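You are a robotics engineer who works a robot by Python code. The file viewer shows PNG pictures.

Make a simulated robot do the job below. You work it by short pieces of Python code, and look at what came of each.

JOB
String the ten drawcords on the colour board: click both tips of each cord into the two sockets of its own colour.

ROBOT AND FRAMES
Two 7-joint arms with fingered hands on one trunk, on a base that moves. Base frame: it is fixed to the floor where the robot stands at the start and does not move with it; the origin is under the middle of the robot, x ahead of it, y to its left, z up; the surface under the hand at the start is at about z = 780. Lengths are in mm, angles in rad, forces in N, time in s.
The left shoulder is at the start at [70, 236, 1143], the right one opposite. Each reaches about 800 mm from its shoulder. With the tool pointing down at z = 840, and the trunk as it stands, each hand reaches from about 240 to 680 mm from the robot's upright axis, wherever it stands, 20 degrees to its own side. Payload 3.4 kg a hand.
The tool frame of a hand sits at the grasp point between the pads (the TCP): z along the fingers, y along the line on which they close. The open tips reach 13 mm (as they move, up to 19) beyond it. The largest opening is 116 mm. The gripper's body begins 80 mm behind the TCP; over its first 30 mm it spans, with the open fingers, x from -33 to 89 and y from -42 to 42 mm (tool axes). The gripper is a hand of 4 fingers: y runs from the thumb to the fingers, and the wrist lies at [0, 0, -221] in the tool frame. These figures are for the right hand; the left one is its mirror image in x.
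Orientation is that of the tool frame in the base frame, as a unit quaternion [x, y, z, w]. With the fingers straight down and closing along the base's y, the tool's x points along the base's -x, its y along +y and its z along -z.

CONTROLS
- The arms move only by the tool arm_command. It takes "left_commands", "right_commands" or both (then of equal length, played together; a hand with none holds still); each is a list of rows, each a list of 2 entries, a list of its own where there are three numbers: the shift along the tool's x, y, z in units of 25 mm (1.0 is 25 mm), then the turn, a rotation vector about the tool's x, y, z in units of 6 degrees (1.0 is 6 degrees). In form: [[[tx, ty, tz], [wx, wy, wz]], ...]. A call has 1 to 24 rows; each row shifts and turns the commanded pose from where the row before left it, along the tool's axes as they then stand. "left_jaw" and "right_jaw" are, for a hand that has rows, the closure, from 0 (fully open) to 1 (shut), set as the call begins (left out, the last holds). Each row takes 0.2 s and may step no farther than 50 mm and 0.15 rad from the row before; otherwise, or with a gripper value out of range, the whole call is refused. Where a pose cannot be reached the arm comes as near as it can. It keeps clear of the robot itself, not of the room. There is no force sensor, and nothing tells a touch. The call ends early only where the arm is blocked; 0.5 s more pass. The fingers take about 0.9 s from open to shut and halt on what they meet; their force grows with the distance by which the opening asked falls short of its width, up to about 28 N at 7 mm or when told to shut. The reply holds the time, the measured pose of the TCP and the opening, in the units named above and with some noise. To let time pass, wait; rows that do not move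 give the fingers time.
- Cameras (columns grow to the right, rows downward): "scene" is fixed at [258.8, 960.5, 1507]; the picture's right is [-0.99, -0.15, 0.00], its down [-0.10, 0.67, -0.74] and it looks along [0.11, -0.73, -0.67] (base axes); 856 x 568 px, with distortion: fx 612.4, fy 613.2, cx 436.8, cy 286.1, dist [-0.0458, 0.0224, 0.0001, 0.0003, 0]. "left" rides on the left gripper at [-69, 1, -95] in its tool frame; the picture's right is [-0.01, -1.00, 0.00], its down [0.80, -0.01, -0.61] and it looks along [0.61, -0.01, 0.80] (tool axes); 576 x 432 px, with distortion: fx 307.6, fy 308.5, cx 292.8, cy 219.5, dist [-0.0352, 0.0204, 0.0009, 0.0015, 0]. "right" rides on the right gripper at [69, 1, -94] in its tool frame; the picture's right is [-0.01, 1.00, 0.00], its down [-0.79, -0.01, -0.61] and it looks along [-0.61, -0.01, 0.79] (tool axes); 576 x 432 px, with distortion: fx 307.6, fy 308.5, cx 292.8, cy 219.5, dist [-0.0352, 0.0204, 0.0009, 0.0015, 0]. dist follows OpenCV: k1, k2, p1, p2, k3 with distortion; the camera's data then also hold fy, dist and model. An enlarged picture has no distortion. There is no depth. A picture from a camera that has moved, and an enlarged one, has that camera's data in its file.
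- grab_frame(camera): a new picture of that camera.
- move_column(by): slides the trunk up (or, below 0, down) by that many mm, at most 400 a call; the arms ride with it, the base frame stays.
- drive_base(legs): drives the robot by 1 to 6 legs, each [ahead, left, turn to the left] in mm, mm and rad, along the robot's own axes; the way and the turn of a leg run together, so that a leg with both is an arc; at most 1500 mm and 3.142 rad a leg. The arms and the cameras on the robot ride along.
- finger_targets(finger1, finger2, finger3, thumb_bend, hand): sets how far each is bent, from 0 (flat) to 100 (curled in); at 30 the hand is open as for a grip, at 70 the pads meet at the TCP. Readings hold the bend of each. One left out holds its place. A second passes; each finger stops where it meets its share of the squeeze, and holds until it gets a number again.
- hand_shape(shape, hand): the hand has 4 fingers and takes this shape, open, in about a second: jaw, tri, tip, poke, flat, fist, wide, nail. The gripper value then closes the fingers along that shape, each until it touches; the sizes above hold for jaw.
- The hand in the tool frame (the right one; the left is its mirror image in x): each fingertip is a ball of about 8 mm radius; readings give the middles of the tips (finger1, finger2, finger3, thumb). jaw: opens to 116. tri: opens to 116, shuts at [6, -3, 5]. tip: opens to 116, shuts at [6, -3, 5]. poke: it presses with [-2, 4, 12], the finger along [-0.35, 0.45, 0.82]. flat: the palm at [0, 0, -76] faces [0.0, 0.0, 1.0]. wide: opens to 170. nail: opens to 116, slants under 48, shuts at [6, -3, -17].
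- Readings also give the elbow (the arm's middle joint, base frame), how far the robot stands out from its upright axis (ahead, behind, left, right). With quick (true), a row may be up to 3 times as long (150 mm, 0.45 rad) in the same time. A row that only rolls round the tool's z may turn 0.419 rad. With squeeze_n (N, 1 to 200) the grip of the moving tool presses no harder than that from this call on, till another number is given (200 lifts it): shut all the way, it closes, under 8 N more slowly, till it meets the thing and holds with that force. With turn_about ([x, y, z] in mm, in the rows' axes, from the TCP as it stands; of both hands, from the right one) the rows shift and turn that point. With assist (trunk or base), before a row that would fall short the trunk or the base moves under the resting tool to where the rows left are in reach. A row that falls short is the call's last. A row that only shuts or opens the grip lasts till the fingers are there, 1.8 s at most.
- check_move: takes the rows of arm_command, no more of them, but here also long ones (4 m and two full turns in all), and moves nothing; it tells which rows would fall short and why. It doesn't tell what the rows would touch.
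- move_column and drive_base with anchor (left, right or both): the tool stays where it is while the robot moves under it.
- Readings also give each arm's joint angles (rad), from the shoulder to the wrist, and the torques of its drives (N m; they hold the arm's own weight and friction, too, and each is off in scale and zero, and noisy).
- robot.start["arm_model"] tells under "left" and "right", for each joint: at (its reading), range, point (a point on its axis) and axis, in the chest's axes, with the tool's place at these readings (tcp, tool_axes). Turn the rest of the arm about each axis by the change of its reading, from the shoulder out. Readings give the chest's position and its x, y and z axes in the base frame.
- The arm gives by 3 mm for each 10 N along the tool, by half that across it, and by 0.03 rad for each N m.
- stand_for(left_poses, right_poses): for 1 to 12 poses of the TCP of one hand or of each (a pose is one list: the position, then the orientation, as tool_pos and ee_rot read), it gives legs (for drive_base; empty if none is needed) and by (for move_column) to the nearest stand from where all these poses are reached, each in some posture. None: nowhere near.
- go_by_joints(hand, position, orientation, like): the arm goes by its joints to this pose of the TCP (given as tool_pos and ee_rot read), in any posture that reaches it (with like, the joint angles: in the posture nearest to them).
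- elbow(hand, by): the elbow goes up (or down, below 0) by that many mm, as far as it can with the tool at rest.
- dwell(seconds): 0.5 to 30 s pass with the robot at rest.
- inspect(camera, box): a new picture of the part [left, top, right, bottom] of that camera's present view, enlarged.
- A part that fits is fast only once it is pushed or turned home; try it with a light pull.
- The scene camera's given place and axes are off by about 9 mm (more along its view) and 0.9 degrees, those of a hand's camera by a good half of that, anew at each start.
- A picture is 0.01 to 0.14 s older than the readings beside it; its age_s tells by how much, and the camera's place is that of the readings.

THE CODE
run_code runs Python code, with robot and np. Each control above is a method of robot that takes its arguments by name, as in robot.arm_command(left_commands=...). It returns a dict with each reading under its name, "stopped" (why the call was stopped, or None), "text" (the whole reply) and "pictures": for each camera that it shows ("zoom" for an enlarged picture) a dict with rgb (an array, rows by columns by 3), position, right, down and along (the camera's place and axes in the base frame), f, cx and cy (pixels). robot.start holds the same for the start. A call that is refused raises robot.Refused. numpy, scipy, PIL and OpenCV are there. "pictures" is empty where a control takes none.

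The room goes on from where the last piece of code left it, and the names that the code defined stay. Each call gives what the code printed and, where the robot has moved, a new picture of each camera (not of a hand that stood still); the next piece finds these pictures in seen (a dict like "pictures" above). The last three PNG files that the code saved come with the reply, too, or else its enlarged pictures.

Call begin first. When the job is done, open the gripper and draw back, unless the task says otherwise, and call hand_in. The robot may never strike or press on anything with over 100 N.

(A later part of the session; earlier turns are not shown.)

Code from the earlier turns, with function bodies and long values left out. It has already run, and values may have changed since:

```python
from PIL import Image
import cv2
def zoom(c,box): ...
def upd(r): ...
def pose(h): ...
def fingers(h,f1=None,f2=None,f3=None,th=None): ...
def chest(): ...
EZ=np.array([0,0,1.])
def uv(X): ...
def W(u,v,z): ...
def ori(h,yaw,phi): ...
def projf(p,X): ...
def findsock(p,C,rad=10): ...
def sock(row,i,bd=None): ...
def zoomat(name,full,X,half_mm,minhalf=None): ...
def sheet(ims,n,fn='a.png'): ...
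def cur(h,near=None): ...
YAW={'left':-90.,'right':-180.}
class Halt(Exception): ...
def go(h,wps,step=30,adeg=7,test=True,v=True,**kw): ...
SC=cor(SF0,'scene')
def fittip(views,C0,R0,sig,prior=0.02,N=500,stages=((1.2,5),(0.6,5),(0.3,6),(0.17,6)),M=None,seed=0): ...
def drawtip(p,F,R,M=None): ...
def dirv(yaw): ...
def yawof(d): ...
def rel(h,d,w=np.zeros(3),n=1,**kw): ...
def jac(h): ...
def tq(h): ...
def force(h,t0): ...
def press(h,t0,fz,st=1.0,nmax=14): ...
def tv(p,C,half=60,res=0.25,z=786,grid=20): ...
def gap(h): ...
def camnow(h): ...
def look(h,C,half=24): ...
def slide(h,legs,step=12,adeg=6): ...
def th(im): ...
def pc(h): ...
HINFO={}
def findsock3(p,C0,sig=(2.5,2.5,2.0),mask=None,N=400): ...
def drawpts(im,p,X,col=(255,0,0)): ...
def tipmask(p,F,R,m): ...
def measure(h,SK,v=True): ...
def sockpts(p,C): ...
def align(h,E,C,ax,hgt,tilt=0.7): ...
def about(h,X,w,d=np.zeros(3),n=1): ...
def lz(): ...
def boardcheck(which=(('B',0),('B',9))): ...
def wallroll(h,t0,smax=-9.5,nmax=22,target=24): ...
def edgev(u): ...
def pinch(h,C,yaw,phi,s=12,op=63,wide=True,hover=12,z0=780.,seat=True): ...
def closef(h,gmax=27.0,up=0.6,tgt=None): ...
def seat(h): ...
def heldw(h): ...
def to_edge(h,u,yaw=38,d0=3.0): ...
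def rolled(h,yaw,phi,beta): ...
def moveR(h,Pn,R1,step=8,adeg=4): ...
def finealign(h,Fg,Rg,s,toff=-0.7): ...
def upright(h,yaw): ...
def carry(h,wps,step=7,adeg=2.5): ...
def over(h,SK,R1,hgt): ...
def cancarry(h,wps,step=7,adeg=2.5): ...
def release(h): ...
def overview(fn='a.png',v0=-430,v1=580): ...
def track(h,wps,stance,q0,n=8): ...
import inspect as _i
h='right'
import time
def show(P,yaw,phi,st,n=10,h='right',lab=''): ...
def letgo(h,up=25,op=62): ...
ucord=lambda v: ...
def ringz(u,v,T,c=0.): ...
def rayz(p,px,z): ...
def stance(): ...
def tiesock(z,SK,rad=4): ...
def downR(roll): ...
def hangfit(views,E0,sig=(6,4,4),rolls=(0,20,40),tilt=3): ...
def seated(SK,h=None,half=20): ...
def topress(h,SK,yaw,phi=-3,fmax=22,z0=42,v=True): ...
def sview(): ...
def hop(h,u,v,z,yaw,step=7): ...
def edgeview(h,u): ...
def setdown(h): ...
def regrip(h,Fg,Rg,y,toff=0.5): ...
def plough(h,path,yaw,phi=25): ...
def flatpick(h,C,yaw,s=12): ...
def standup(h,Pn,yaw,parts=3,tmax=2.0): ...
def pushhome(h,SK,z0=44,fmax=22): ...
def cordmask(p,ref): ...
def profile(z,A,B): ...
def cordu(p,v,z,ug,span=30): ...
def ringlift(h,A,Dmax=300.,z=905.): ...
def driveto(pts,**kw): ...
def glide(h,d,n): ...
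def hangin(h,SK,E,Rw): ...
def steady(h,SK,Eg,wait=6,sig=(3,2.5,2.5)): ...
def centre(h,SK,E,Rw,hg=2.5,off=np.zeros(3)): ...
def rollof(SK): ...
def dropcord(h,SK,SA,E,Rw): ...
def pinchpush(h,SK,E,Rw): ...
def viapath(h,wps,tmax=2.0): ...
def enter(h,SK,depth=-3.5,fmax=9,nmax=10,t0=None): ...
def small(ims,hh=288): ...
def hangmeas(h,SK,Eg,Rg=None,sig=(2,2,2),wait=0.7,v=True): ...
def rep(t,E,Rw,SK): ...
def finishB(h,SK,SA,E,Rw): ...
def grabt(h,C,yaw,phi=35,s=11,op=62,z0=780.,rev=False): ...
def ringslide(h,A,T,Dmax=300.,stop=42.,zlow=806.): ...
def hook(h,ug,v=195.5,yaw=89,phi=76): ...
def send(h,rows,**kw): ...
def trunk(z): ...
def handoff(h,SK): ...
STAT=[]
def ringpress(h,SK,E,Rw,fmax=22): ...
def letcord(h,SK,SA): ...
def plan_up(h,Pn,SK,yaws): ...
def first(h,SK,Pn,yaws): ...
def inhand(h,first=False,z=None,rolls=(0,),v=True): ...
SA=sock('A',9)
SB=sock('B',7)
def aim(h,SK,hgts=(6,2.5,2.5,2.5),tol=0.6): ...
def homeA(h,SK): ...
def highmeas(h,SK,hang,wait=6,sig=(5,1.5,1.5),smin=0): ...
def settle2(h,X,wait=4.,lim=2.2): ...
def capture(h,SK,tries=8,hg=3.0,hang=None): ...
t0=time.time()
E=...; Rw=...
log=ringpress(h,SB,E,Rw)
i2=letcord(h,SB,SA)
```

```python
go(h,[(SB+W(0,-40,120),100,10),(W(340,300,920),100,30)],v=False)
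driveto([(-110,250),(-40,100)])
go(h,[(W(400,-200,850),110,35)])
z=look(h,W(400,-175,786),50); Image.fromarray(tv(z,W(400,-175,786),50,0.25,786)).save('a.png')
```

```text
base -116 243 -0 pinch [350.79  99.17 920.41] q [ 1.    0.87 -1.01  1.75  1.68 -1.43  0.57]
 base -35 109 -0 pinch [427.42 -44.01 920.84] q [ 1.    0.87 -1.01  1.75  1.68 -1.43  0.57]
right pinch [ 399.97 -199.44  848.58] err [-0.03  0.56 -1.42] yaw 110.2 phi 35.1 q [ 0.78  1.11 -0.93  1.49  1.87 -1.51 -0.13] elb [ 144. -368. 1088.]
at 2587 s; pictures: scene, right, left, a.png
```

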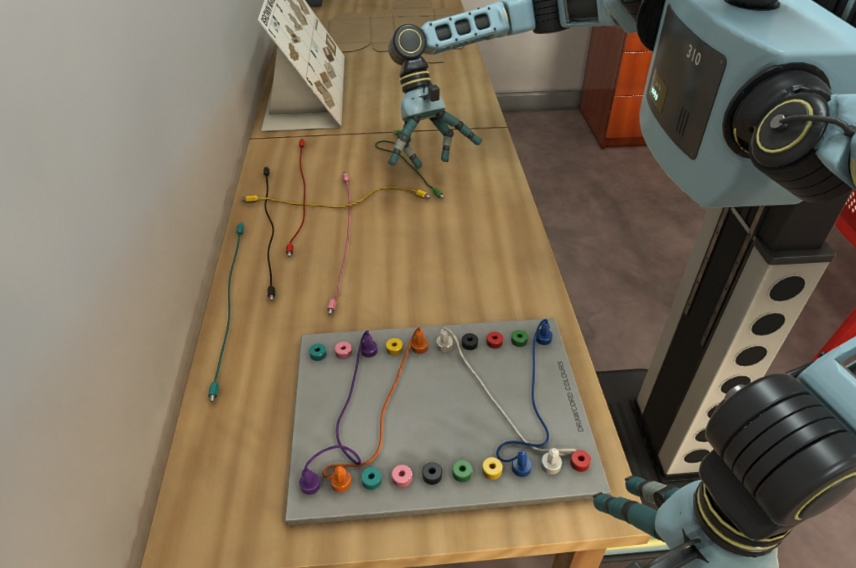

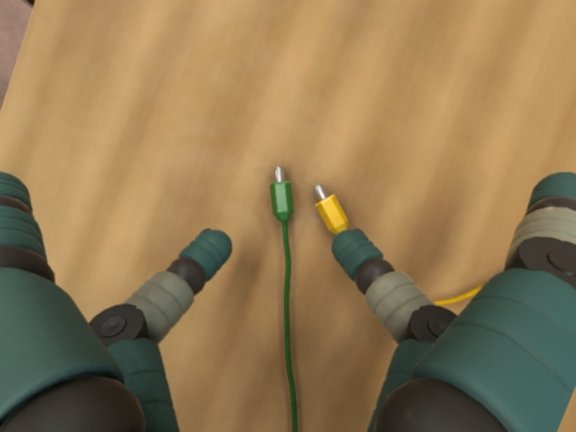

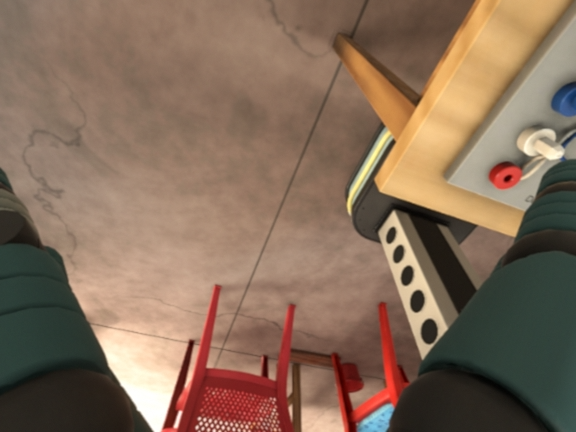

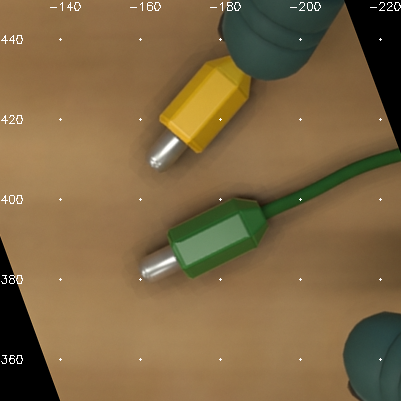

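```python
y,im=grabt(h,W(390.5,-179,786),111,s=14,op=66)
slide(h,[(365,-120,105),(330,40,90),(325,140,85)])
letgo(h,up=40)
driveto([(-60,200),(-115,290)])
SA=sock('A',8); SB=sock('B',5)
go(h,[(W(325,110,850),85,55),(W(324,120,835),85,70)])
im=flatpick(h,W(325,141,786),85); Image.fromarray(small([im])[0]).save('b.png')
first(h,SA,W(310,122,814),(45,135,165))
```

```text
tip front [ 386.21 -169.09  784.56] yaw 116.3 pitch -3.3 roll 2.8 score 4.20
 tip front [ 386.26 -170.11  784.92] yaw 116.1 pitch -0.9 roll 2.8 score 4.33
 press 6 [ 392.9  -182.57  791.01] [ 0.28 -0.7  -7.7 ]
 closed 0 [-19.2  12.9   7.1 -19.1  -9.6   5.8]
 slid [ 366.15 -121.17  792.01] gap 21.2
 slid [328.69  41.17 793.86] gap 20.3
 slid [326.56 140.18 792.31] gap 20.3
 base -61 197 -1 pinch [301.31 230.64 830.29] q [ 0.7   0.56 -1.2   2.02  1.01 -1.12  1.31]
 base -118 292 -0 pinch [246.43 324.41 830.78] q [ 0.7   0.56 -1.2   2.02  1.01 -1.12  1.31]
right pinch [325.44 118.88 835.9 ] err [ 1.44 -1.12  0.9 ] yaw 85.4 phi 70.1 q [ 0.33  0.97 -0.7   1.54  2.31 -1.08 -0.13] elb [  24. -165. 1028.]
 tip front [323.61 151.56 785.65] yaw 93.1 pitch -1.2 roll -0.4 score 4.40
 tip front [323.11 149.44 788.88] yaw 94.2 pitch 0.7 roll 1.2 score 3.99
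 press 3 [324.09 138.06 786.01] [ 0.98  0.99 -7.85]
 fine [ 0.29 -2.41] closed [-19.5  11.6   5.4 -19.  -17.3   6.3] [-0.65  1.04 -2.29]
 press 4 [324.46 137.31 787.01] [  0.07   2.31 -14.16]
 closed 1 [-19.   10.2   6.  -19.7 -15.6   6.9]
 press 3 [323.95 135.71 786.31] [ 0.03  0.88 -9.87]
 held: s -15.8 t 1.6 theta 80.7 roll 4.2 gap 24.4
 way [(45, 20)] 45
 at [310.24 123.21 814.4 ] q [ 0.72  0.95 -1.1   2.05  0.98 -1.21  1.77] gap 23.5
 held: s -15.4 t 3.4 theta 79.7 roll 6.4 gap 23.5
Traceback (most recent call last):
  File "code177", line 8, in <module>
    first(h,SA,W(310,122,814),(45,135,165))
    ~~~~~^^^^^^^^^^^^^^^^^^^^^^^^^^^^^^^^^^
  File "code169", line 12, in first
    im=viapath(h,[(Pn,ori(h,*v_)) for v_ in via]+[(Pn,lambda:upright(h,yw))],tmax=3.2); YAW[h]=yw
  File "code146", line 5, in viapath
    if gap(h)<20 or abs(HINFO['t'])>tmax: Image.fromarray(im).save('a.png'); raise Halt('grip going')
                                                                             ^^^^^^^^^^^^^^^^^^^^^^^^
Halt: grip going
at 2638 s; pictures: scene, right, left, b.png, a.png
```

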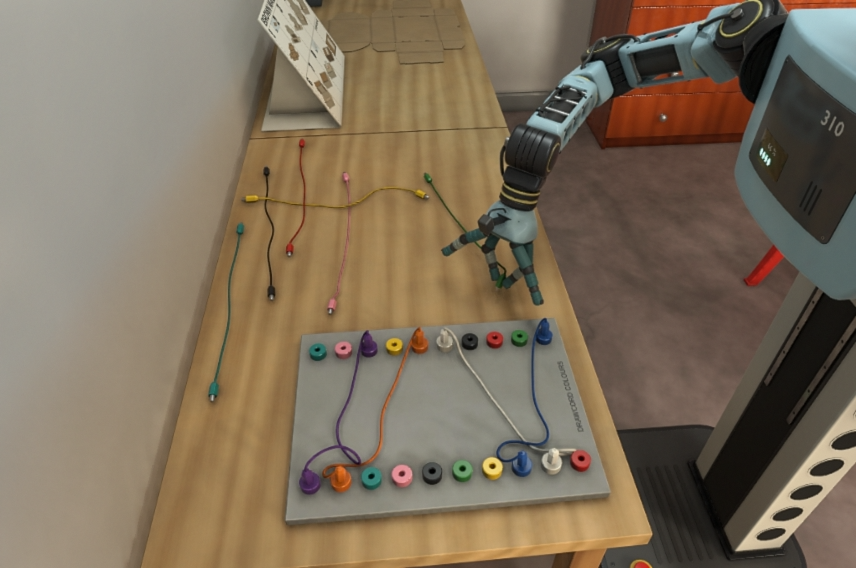

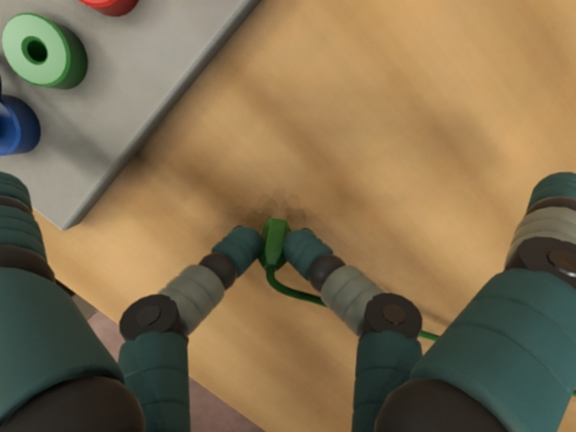

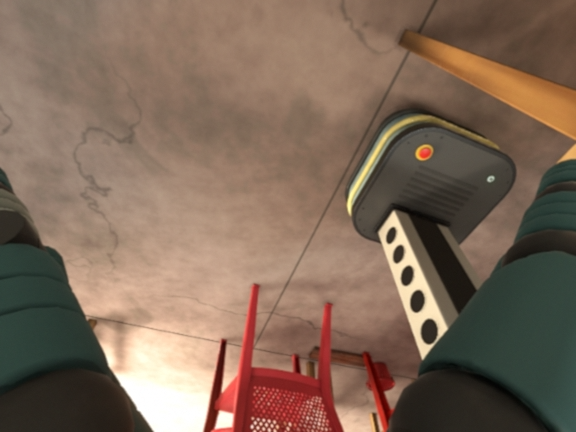

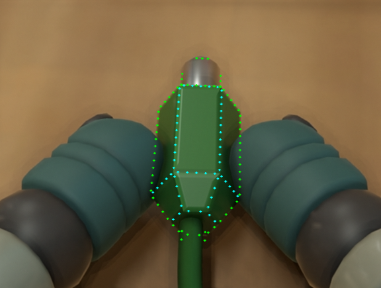

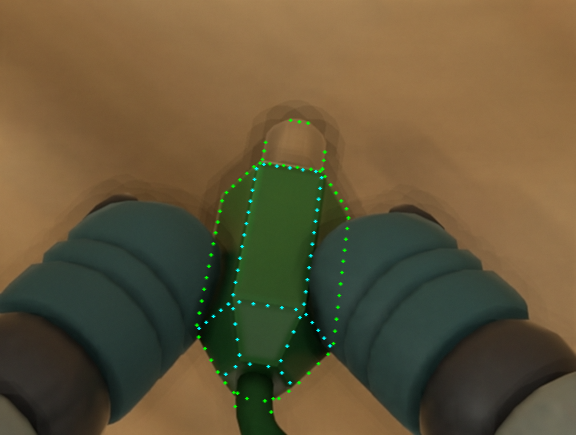

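```python
_drv=driveto
def driveto(pts,**kw):
    if not kw and cur('right')[0][2]<890: rel('right',(900-cur('right')[0][2])*EZ,n=4)
    _drv(pts,**kw)
carry(h,[(W(315,125,800),ori(h,70,65)),(W(318,135,792),ori(h,75,80))],step=6,adeg=3); YAW[h]=75
print(gap(h))
F,Rw=heldw(h); t0=tq(h); press(h,t0,3,1.5,nmax=5); letgo(h,up=30,op=61)
d,i0=seated(sock('A',9))
Q=F-10*Rw[:,0]
im=flatpick(h,Q,yawof(Rw[:,0]),s=11)
sheet(small([i0,im]),2)
```

```text
at [315.83 131.89 796.52] q [ 0.14  0.87 -0.64  1.45  2.51 -0.98 -0.4 ] gap 13.8
13.799999999999999
 press 1 [315.68 132.05 796.32] [ 1.49  1.52 -4.4 ]
 shoulder-socket [0.4  0.22 1.67] axis [-0.03  0.05 -1.  ] sc 4.17
 tip front [312.12 132.76 787.83] yaw 59.8 pitch -1.7 roll 4.9 score 3.50
 tip front [311.43 132.5  789.02] yaw 58.9 pitch -0.1 roll -1.6 score 3.84
 press 7 [303.88 124.06 786.51] [-0.47  0.25 -9.95]
 fine [-0.08 -0.27] closed [-19.4  10.8   6.  -18.6 -15.3   7. ] [-3.15 -0.59 -2.8 ]
 press 3 [305.04 123.43 786.72] [ -2.49   1.3  -11.68]
 held: s -13.8 t 1.0 theta 80.8 roll -1.4 gap 27.4
at 2658 s; pictures: scene, right, a.png
```

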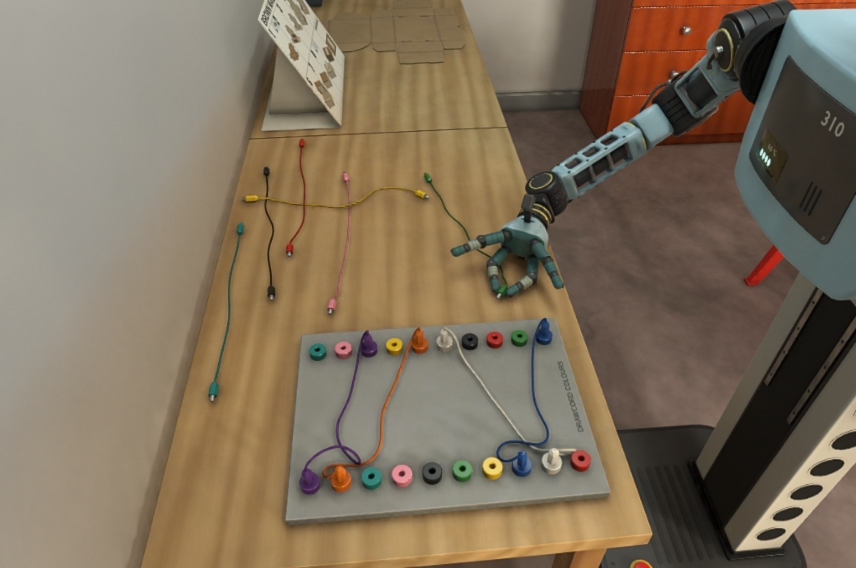

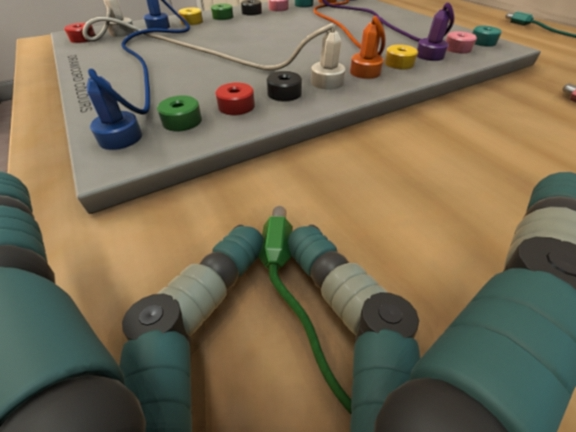

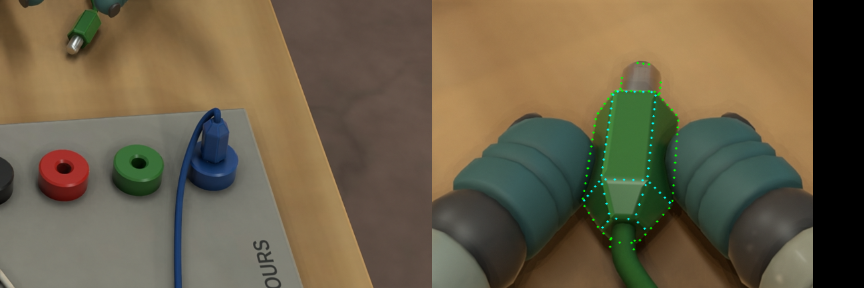

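```python
first(h,SA,W(308,122,814),(45,135,165))
```

```text
way [(45, 20)] 45
 at [307.43 119.4  813.54] q [ 0.75  0.99 -1.15  2.06  0.99 -1.17  1.79] gap 26.5
 held: s -13.4 t 1.3 theta 80.4 roll -2.8 gap 26.5
 at [308.74 123.21 814.35] q [ 0.97  0.59 -1.25  1.63  1.14 -1.72  1.74] gap 26.5
 held: s -13.9 t 2.2 theta 78.9 roll -5.0 gap 26.5
 at [302.84 248.03 843.72] q [ 1.06  0.2  -1.28  1.42  1.15 -1.82  1.9 ] gap 26.5
 pin-hole [ 0.12  0.44 11.97] axis [-0.01  0.02] t 2.5 s -14.0 gap 26.5
 pin-hole [0.4  0.28 6.14] axis [0. 0.] t 2.5 s -13.9 gap 26.5
 pin-hole [0.21 0.19 2.26] axis [0.01 0.01] t 2.8 s -14.2 gap 26.5
 pin-hole [0.17 0.13 2.2 ] axis [ 0.01  0.01 -1.  ] fz 0.0 t 2.8 s -14.2 roll -6 gap 26.5
 pin-hole [-0.07  0.07  0.54] axis [ 0.01  0.01 -1.  ] fz -0.3 t 3.0 s -14.3 roll -6 gap 26.5
 pin-hole [-0.11  0.08 -1.31] axis [ 0.01  0.   -1.  ] fz 1.4 t 2.8 s -14.2 roll -6 gap 26.5
 pin-hole [-0.24  0.11 -1.16] axis [ 0.01  0.   -1.  ] fz -0.6 t 2.8 s -14.2 roll -6 gap 26.5
 pin-hole [-0.34 -0.34 -2.71] axis [ 0.01 -0.01 -1.  ] fz -0.2 t 3.3 s -13.7 roll -11 gap 26.5
 pin-hole [-0.31 -0.27 -2.85] axis [ 0.   -0.02 -1.  ] fz -2.5 t 3.2 s -13.4 roll -11 gap 25.1
 pin-hole [-0.59 -0.45 -3.24] axis [-0.01 -0.03 -1.  ] fz -3.0 t 3.0 s -13.1 roll -12 gap 25.1
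 pin-hole [-0.46 -0.47 -4.17] axis [-0.   -0.04 -1.  ] fz -3.6 t 3.1 s -12.6 roll -13 gap 25.1
at 2679 s; pictures: scene, right, a.png
```

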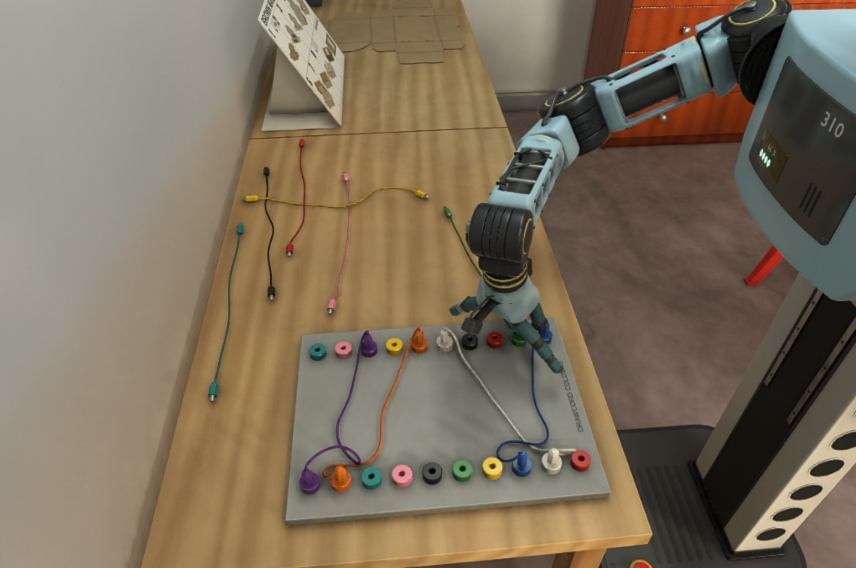

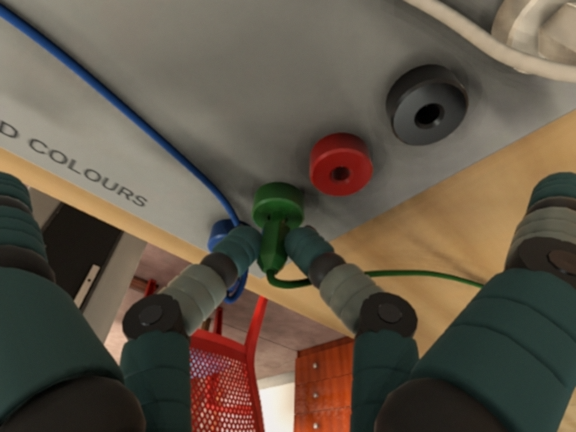

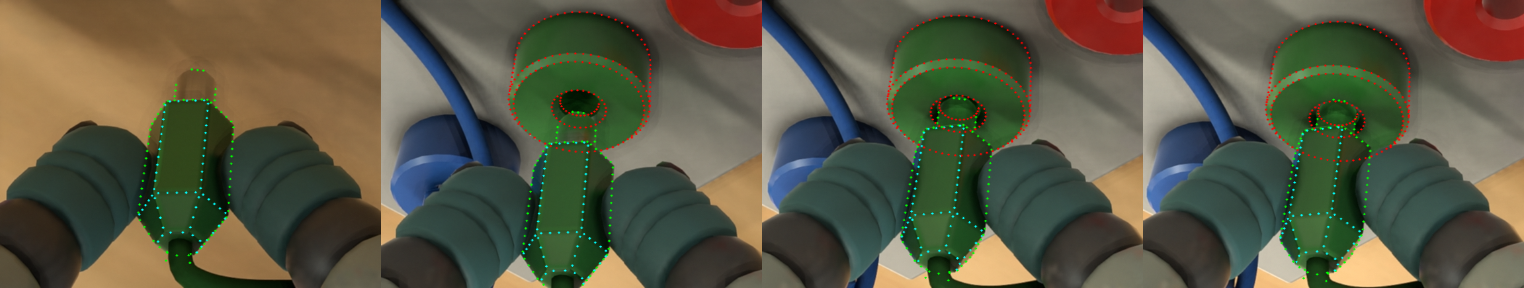

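```python
T=rayz(SC,(450,219),786); print(uv(T))
ims=homeA(h,SA)[1:]
ims+=hook(h,310)[2:]
ims+=ringslide(h,SA,T)[1:]
ims.append(ringlift(h,SA))
sheet(small(ims),4)
```

```text
[373.21 -85.03 786.  ]
 press 39.9/2 39.3/3 38.9/5 35.5/6 33.8/8 32.9/6 31.5/7 31.0/11 30.1/16 29.8/21 31.1/21 31.2/26 gap 12.5
 shoulder-socket [ 0.05  0.03 -0.08] axis [-0.01  0.   -1.  ] sc 3.99
 cord at u 316.0 contrast 73
 press 6 [315.32 188.62 787.48] [ 1.06  2.11 -7.35]
 at [315.32 191.58 787.68] [ 3.23  8.89 -0.56]
 closed 2 [-19.    5.3   1.7 -18.2  -5.5   1.7]
 gap 12.4
 gap 12.6
 gaps 12.6 12.6 L 340
right pinch [362.59 -35.09 905.  ] err [-1.1   0.02 -0.  ] yaw 102.7 phi 14.8 q [ 1.09  1.11 -1.1   1.62  1.62 -1.55  0.23] elb [  83. -182. 1123.]
at 2726 s; pictures: scene, right, a.png
```

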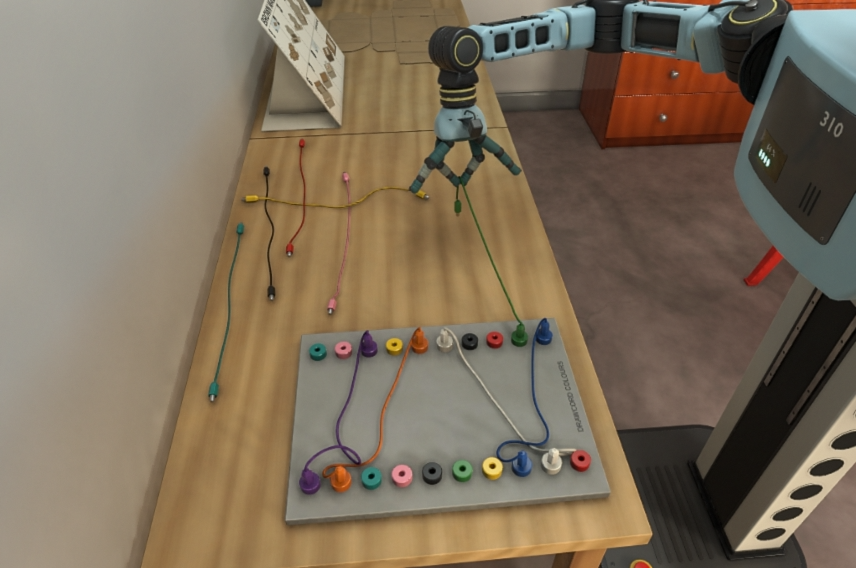

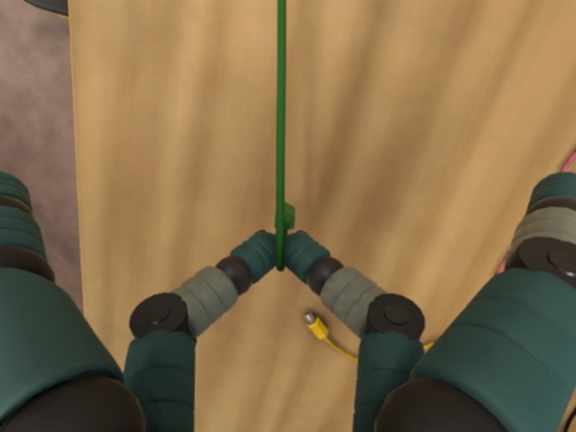

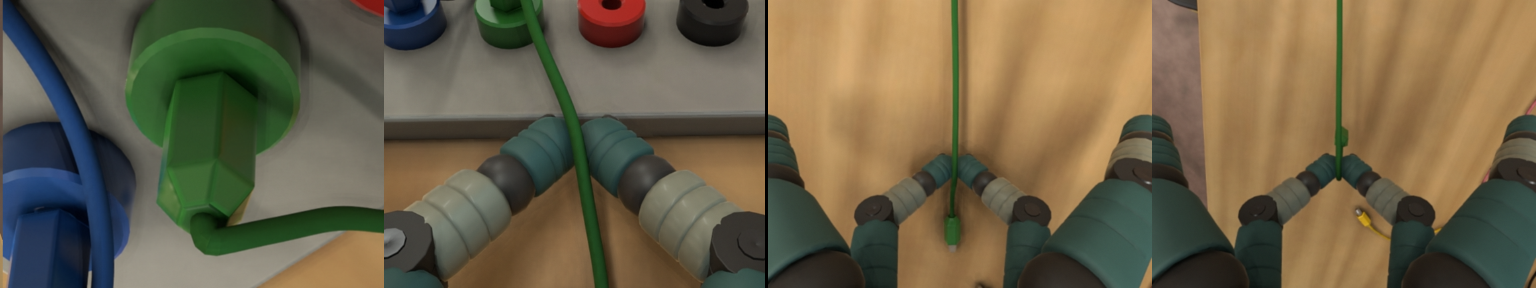

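```python
src=_i.getsource(capture).replace("def capture(h,SK,tries=8,hg=3.0,hang=None):","def capture(h,SK,tries=8,hg=3.0,hang=None,offs=(2.0,1.5,2.5,0)):").replace("off=(0,0,0,1.2)[k%4]","off=offs[k%len(offs)]").replace("n=(8,4,14)[k%3]","n=8")
capture_src=src; exec(src)
hook.__defaults__=(192.5,89,76)
boardcheck()
go(h,[(W(350,70,960),105,15),(W(345,170,1005),115,10),(W(345,240,1020),118,5)],step=12,adeg=4,v=False)
driveto([(-70,450)])
go(h,[(W(405,430,960),118,3),(SB+8*dirv(118)+W(0,0,106),118,0)],step=6,adeg=3)
E,Rw=capture(h,SB)
```

```text
board shift [0.   0.   0.02 0.08]
 base -66 448 -0 pinch [ 392.26  398.71 1020.25] q [ 1.46  0.38 -1.24  1.63  1.55 -1.8   0.74]
right pinch [412.84 475.3  911.62] err [ 2.12  0.88 -0.37] yaw 117.9 phi 0.3 q [ 1.34  0.08 -1.42  1.33  1.32 -1.63  0.72] elb [ 270.  212. 1126.]
 hang [  4.59  -7.45 -77.45] sc 4.04
 try 0 off 2.0 n 8 still 0.6 IN sc 3.57
 stands [ 0.    0.19 -0.4 ] axis [ 0.01 -0.01] roll 55 sc 3.57 t 2770.6
at 2771 s; pictures: scene, right, left, a.png
```

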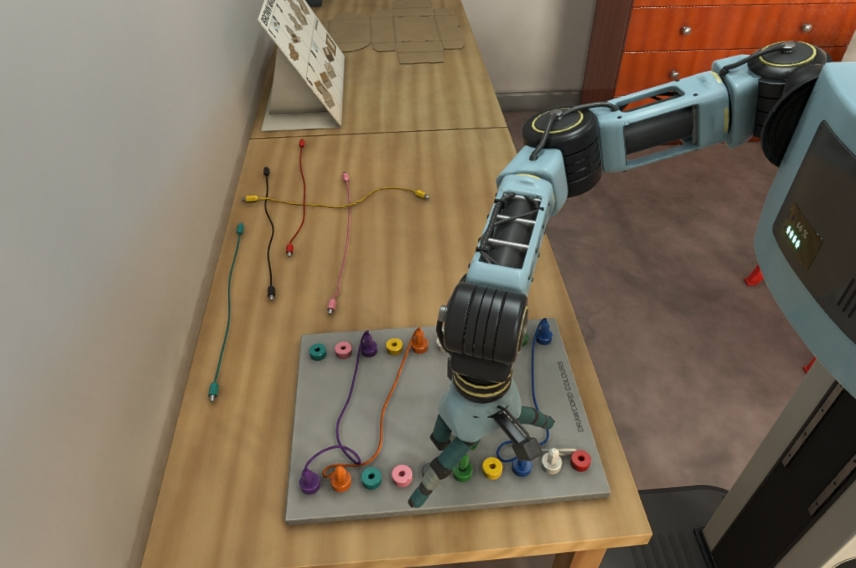

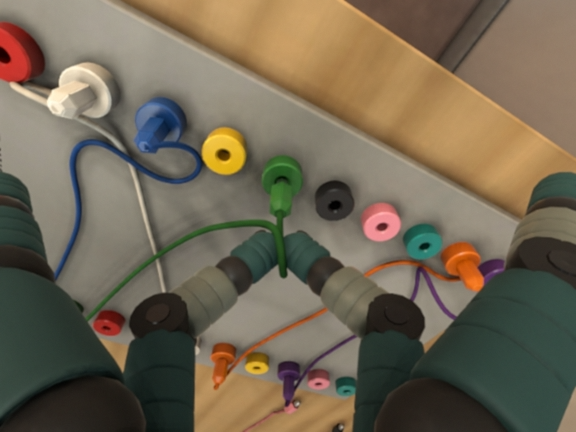

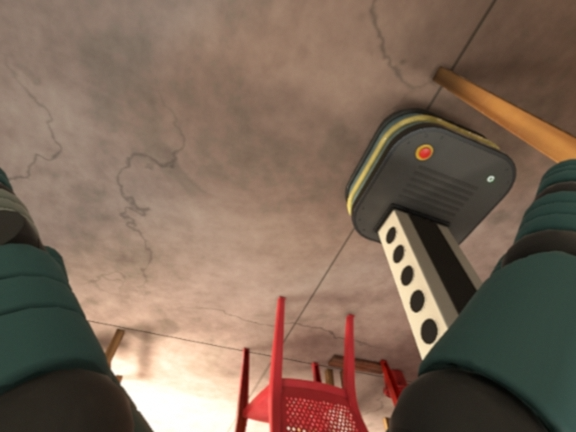

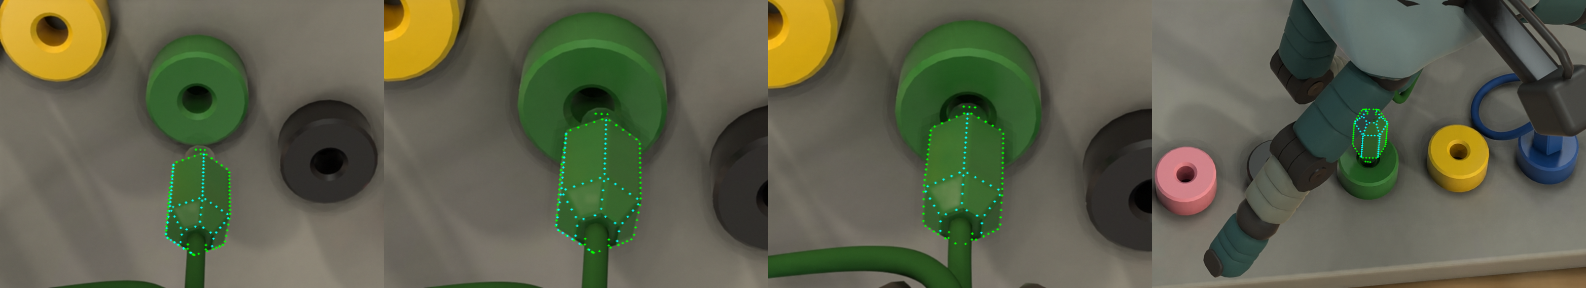

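```python
log=ringpress(h,SB,E,Rw)
if not 28<log[-1][0]<32: raise Halt('check')
i2=letcord(h,SB,SA); Image.fromarray(small([i2])[0]).save('b.png')
go(h,[(SB+W(0,-40,120),100,10),(W(400,300,920),90,35)],v=False)
driveto([(-70,150),(-70,-40),(160,-40)])
print(chest()[0],uv(cur('left')[0]),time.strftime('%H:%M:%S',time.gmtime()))
trunk(1150)
go(h,[(W(680,-60,880),90,45)])
z=look(h,W(680,-100,786),200); Image.fromarray(tv(z,W(680,-100,786),130,0.5,784,grid=40)).save('a.png')
```

```text
press 43.6/-0 41.9/-0 40.2/-0 39.2/-0 37.3/-3 36.3/-0 36.2/0 32.9/-0 31.4/-0 29.0/-0 27.6/0 26.1/0 24.4/0 gap 11.4
Traceback (most recent call last):
  File "code182", line 2, in <module>
    if not 28<log[-1][0]<32: raise Halt('check')
                             ^^^^^^^^^^^^^^^^^^^
Halt: check
at 2784 s; pictures: scene, right, a.png
```

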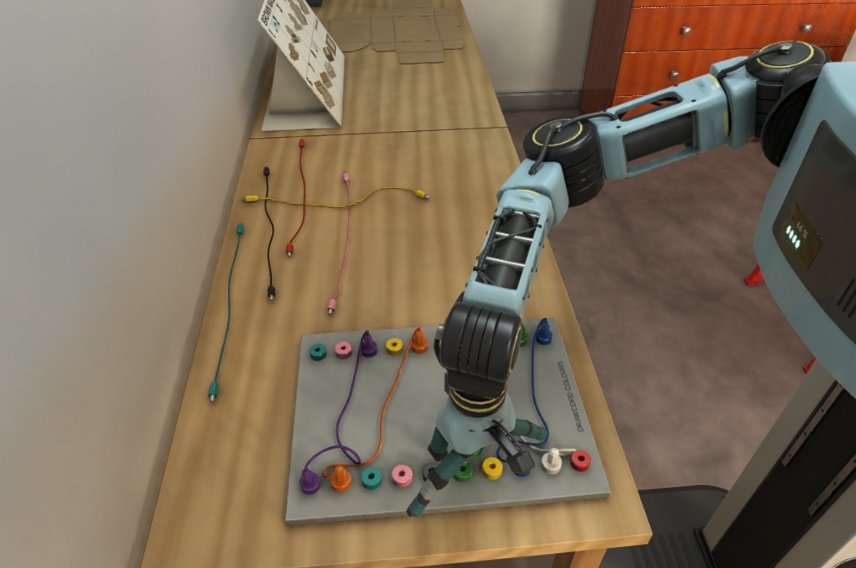

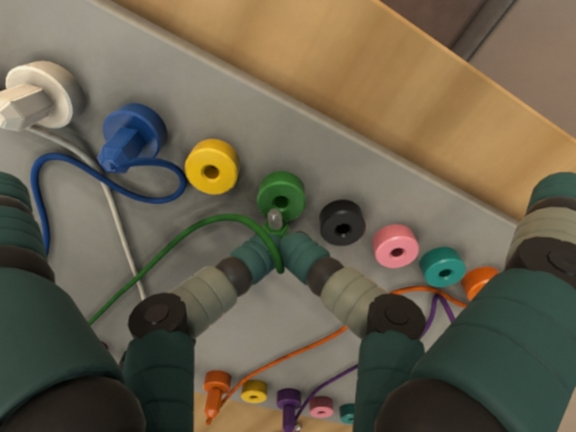

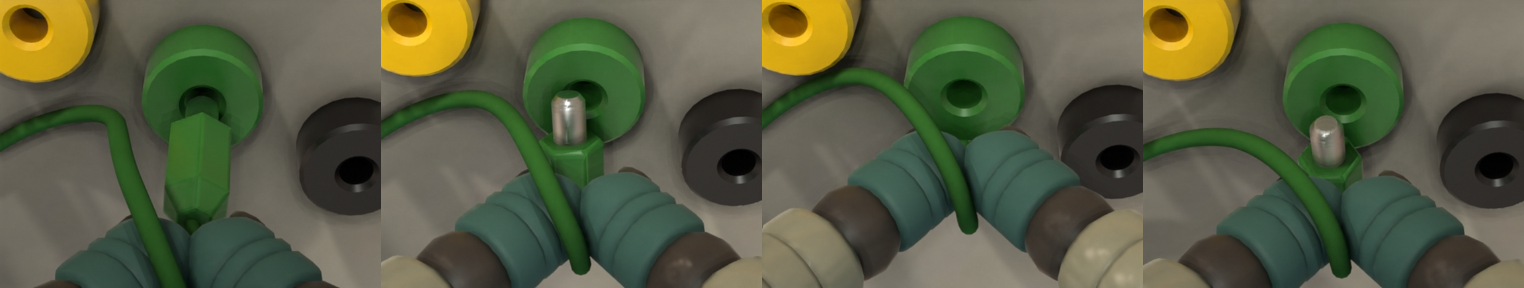

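```python
def ringpress(h,SK,E,Rw,fmax=22):
    fingers(h,f2=74,f3=74); a=dirv(YAW[h])
    tl=(E-34*Rw[:,0]-SK)*np.array([0.8,0.8,0])
    P,R=pose(h); glide(h,SK+tl+10*a+50*EZ-(P+R@pc(h)),14)
    z=look(h,SK+14*EZ,28); P,R=pose(h); C,sc=findsock(z,SK,4); ims=[z['rgb']]
    if np.linalg.norm(C-SK)>3.5: print('socket fit off',uv(C-SK)); C=SK
    glide(h,C+tl+47*EZ-(P+R@pc(h)),6); rel(h,-2*EZ); t0=tq(h); log=[]; ims.append(look(h,SK+14*EZ,28)['rgb'])
    for k in range(26):
        rel(h,-(1.6 if not log or log[-1][1]<14 else 1.3)*EZ); f=force(h,t0); P,R=pose(h); log.append(((P+R@pc(h))[2]-SK[2],-f[2],gap(h)))
        if len(ims)==2 and log[-1][0]<38: ims.append(look(h,SK+14*EZ,28)['rgb'])
        if -f[2]>fmax or log[-1][0]<27 or (log[-1][0]<32 and max(l[1] for l in log)<3): break
    ims.append(look(h,SK+14*EZ,28)['rgb'])
    print(' press',' '.join('%.1f/%.0f'%l[:2] for l in log),'gap %.1f'%gap(h))
    rel(h,14*EZ,n=3)
    sheet(small(ims),4,'c.png'); return log
def second(h,SK,SA,rounds=2,**kw):
    for k in range(rounds):
        E,Rw=capture(h,SK,**kw); log=ringpress(h,SK,E,Rw)
        if 28<log[-1][0]<32.5 and log[-1][1]>18:
            i2=letcord(h,SK,SA); Image.fromarray(small([i2])[0]).save('b.png'); return
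        go(h,[(SK+8*dirv(YAW[h])+106*EZ,YAW[h],0)],step=5,v=False)
    raise Halt('toppled')
go(h,[(SB+8*dirv(118)+106*EZ,118,0)],step=5,v=False)
second(h,SB,SA)
```

```text
hang [  5.03  -7.36 -75.35] sc 4.11
 try 0 off 2.0 n 8 still 1.5 out sc 1.95
 try 1 off 1.5 n 8 still 0.7 out sc 2.46
 try 2 off 2.5 n 8 still 0.4 out sc 2.04
 try 3 off 0.0 n 8 still 0.7 out sc 2.49
 hang [  4.61  -7.81 -74.72] sc 3.90
 try 4 off 2.0 n 8 still 1.0 IN sc 3.44
 stands [-0.05 -0.06 -0.43] axis [-0.1  -0.02] roll 59 sc 3.44 t 2879.0
 press 42.3/0 40.2/-0 39.7/-0 37.3/-0 37.4/-0 33.0/0 34.0/0 30.8/-0 gap 11.4
 hang [  4.97  -7.87 -68.99] sc 3.82
 try 0 off 2.0 n 8 still 1.2 IN sc 3.30
 stands [-0.11  0.06 -0.59] axis [ 0.   -0.05] roll 18 sc 3.30 t 2917.0
 press 45.4/1 42.4/1 40.6/1 39.9/3 37.3/4 36.9/3 36.0/5 34.7/8 34.6/7 31.6/6 29.8/8 29.5/11 30.3/14 30.7/15 30.4/21 31.2/23 gap 11.6
 shoulder-socket [-0.1  -0.07 -0.29] axis [ 0.02 -0.02 -1.  ] sc 3.90
at 2942 s; pictures: scene, right, a.png, c.png, b.png
```

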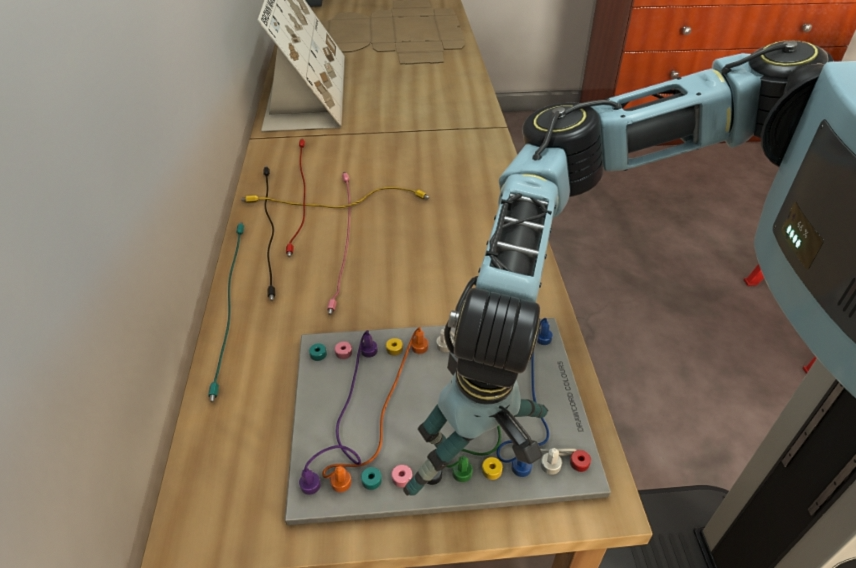

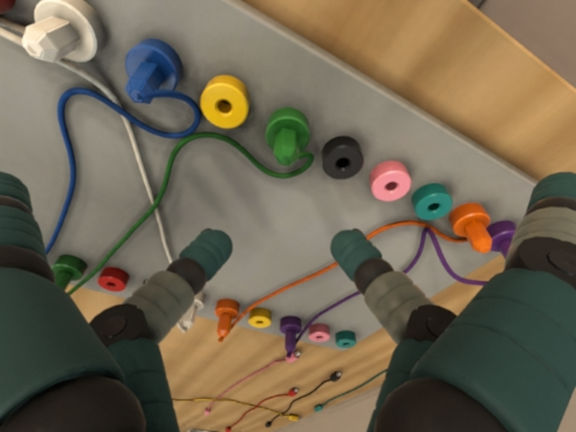

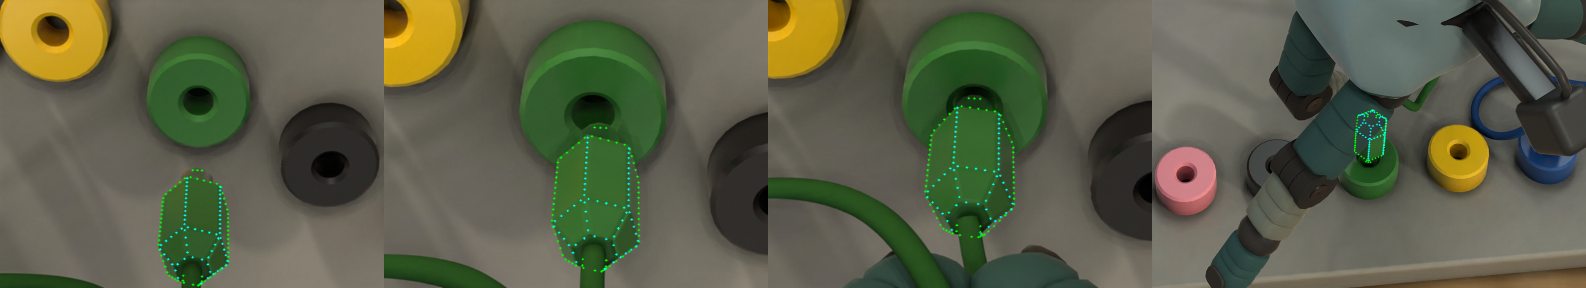

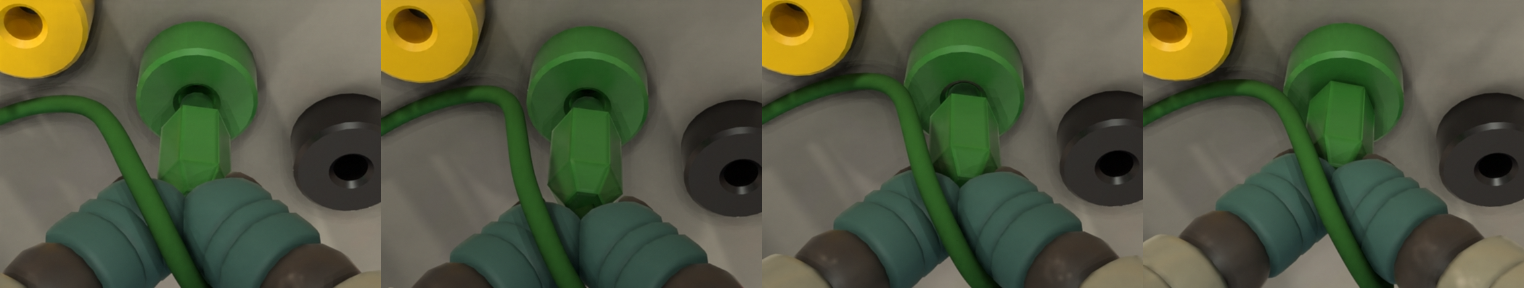

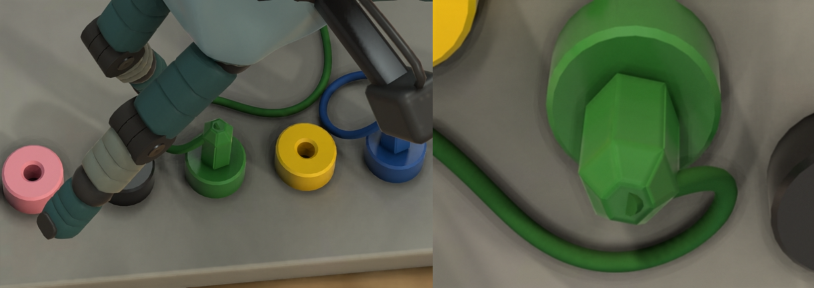

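```python
import inspect as _i
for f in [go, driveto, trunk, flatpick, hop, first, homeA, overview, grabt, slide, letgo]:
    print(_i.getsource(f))
```

```text
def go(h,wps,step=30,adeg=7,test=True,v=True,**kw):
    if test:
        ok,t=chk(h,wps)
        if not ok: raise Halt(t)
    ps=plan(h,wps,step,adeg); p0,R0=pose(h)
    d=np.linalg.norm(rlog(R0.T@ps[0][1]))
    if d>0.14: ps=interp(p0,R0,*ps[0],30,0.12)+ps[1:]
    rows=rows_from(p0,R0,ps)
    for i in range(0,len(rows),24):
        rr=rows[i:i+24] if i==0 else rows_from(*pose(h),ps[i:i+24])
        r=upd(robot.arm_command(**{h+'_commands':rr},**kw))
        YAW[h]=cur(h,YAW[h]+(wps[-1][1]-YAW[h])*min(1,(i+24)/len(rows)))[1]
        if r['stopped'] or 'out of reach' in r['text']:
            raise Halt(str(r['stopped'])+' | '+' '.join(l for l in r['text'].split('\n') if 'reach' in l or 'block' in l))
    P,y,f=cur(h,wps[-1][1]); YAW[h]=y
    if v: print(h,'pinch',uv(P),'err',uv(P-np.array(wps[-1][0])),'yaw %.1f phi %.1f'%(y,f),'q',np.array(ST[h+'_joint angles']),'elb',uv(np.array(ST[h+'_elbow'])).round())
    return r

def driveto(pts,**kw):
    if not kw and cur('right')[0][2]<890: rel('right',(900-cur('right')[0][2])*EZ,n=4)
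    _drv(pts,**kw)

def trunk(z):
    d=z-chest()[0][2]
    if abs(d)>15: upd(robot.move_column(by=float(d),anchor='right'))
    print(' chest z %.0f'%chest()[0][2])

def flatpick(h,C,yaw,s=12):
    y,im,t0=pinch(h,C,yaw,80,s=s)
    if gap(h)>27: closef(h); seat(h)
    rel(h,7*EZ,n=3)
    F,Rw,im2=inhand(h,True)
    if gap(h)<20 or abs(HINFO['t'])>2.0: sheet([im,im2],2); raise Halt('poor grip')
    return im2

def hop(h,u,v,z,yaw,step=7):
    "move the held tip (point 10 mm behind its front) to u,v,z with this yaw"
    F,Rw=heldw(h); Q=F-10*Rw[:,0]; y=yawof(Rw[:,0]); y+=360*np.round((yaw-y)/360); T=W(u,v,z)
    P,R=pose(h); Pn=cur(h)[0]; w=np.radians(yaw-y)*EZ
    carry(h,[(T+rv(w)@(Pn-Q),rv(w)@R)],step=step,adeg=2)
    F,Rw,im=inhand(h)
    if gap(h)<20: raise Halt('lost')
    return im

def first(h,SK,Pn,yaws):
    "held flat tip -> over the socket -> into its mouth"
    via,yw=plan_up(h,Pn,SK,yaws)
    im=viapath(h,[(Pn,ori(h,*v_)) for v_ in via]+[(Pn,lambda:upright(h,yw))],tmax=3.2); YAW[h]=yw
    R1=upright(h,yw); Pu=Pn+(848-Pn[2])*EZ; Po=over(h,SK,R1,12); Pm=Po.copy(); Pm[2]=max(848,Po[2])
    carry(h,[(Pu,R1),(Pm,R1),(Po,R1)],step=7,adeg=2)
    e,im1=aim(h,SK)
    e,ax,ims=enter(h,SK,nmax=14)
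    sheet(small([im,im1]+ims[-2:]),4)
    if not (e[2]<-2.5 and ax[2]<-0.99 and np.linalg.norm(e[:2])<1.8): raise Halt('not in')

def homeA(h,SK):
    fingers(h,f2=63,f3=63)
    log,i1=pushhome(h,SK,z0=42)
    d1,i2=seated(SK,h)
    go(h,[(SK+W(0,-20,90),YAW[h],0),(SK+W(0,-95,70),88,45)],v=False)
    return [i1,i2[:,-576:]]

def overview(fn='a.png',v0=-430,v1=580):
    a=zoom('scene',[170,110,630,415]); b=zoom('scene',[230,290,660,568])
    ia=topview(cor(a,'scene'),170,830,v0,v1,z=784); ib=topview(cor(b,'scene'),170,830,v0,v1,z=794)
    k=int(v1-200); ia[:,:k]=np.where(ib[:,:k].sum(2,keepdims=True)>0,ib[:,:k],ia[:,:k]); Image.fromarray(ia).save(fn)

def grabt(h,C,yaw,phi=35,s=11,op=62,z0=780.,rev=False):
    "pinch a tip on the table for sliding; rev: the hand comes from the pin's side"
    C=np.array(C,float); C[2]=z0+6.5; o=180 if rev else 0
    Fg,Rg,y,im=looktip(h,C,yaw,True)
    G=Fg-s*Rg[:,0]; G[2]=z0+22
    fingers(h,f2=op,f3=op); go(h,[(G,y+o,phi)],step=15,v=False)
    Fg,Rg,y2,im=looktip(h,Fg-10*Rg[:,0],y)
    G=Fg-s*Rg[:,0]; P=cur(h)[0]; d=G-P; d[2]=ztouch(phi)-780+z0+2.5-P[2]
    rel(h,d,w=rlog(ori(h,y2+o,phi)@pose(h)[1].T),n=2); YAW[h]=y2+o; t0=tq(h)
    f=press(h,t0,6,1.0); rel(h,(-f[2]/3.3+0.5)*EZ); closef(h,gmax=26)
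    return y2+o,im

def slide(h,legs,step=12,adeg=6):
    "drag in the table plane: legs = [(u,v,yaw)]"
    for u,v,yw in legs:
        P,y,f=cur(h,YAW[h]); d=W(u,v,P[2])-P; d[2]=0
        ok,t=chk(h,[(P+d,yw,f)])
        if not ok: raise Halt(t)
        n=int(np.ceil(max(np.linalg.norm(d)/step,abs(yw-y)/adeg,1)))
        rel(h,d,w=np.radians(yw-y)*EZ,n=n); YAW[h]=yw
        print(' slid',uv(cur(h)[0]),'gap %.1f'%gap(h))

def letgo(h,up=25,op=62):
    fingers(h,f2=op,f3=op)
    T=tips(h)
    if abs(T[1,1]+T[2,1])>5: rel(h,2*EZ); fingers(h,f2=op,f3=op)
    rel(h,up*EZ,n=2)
at 2942 s; pictures: none, as the robot has not moved
```

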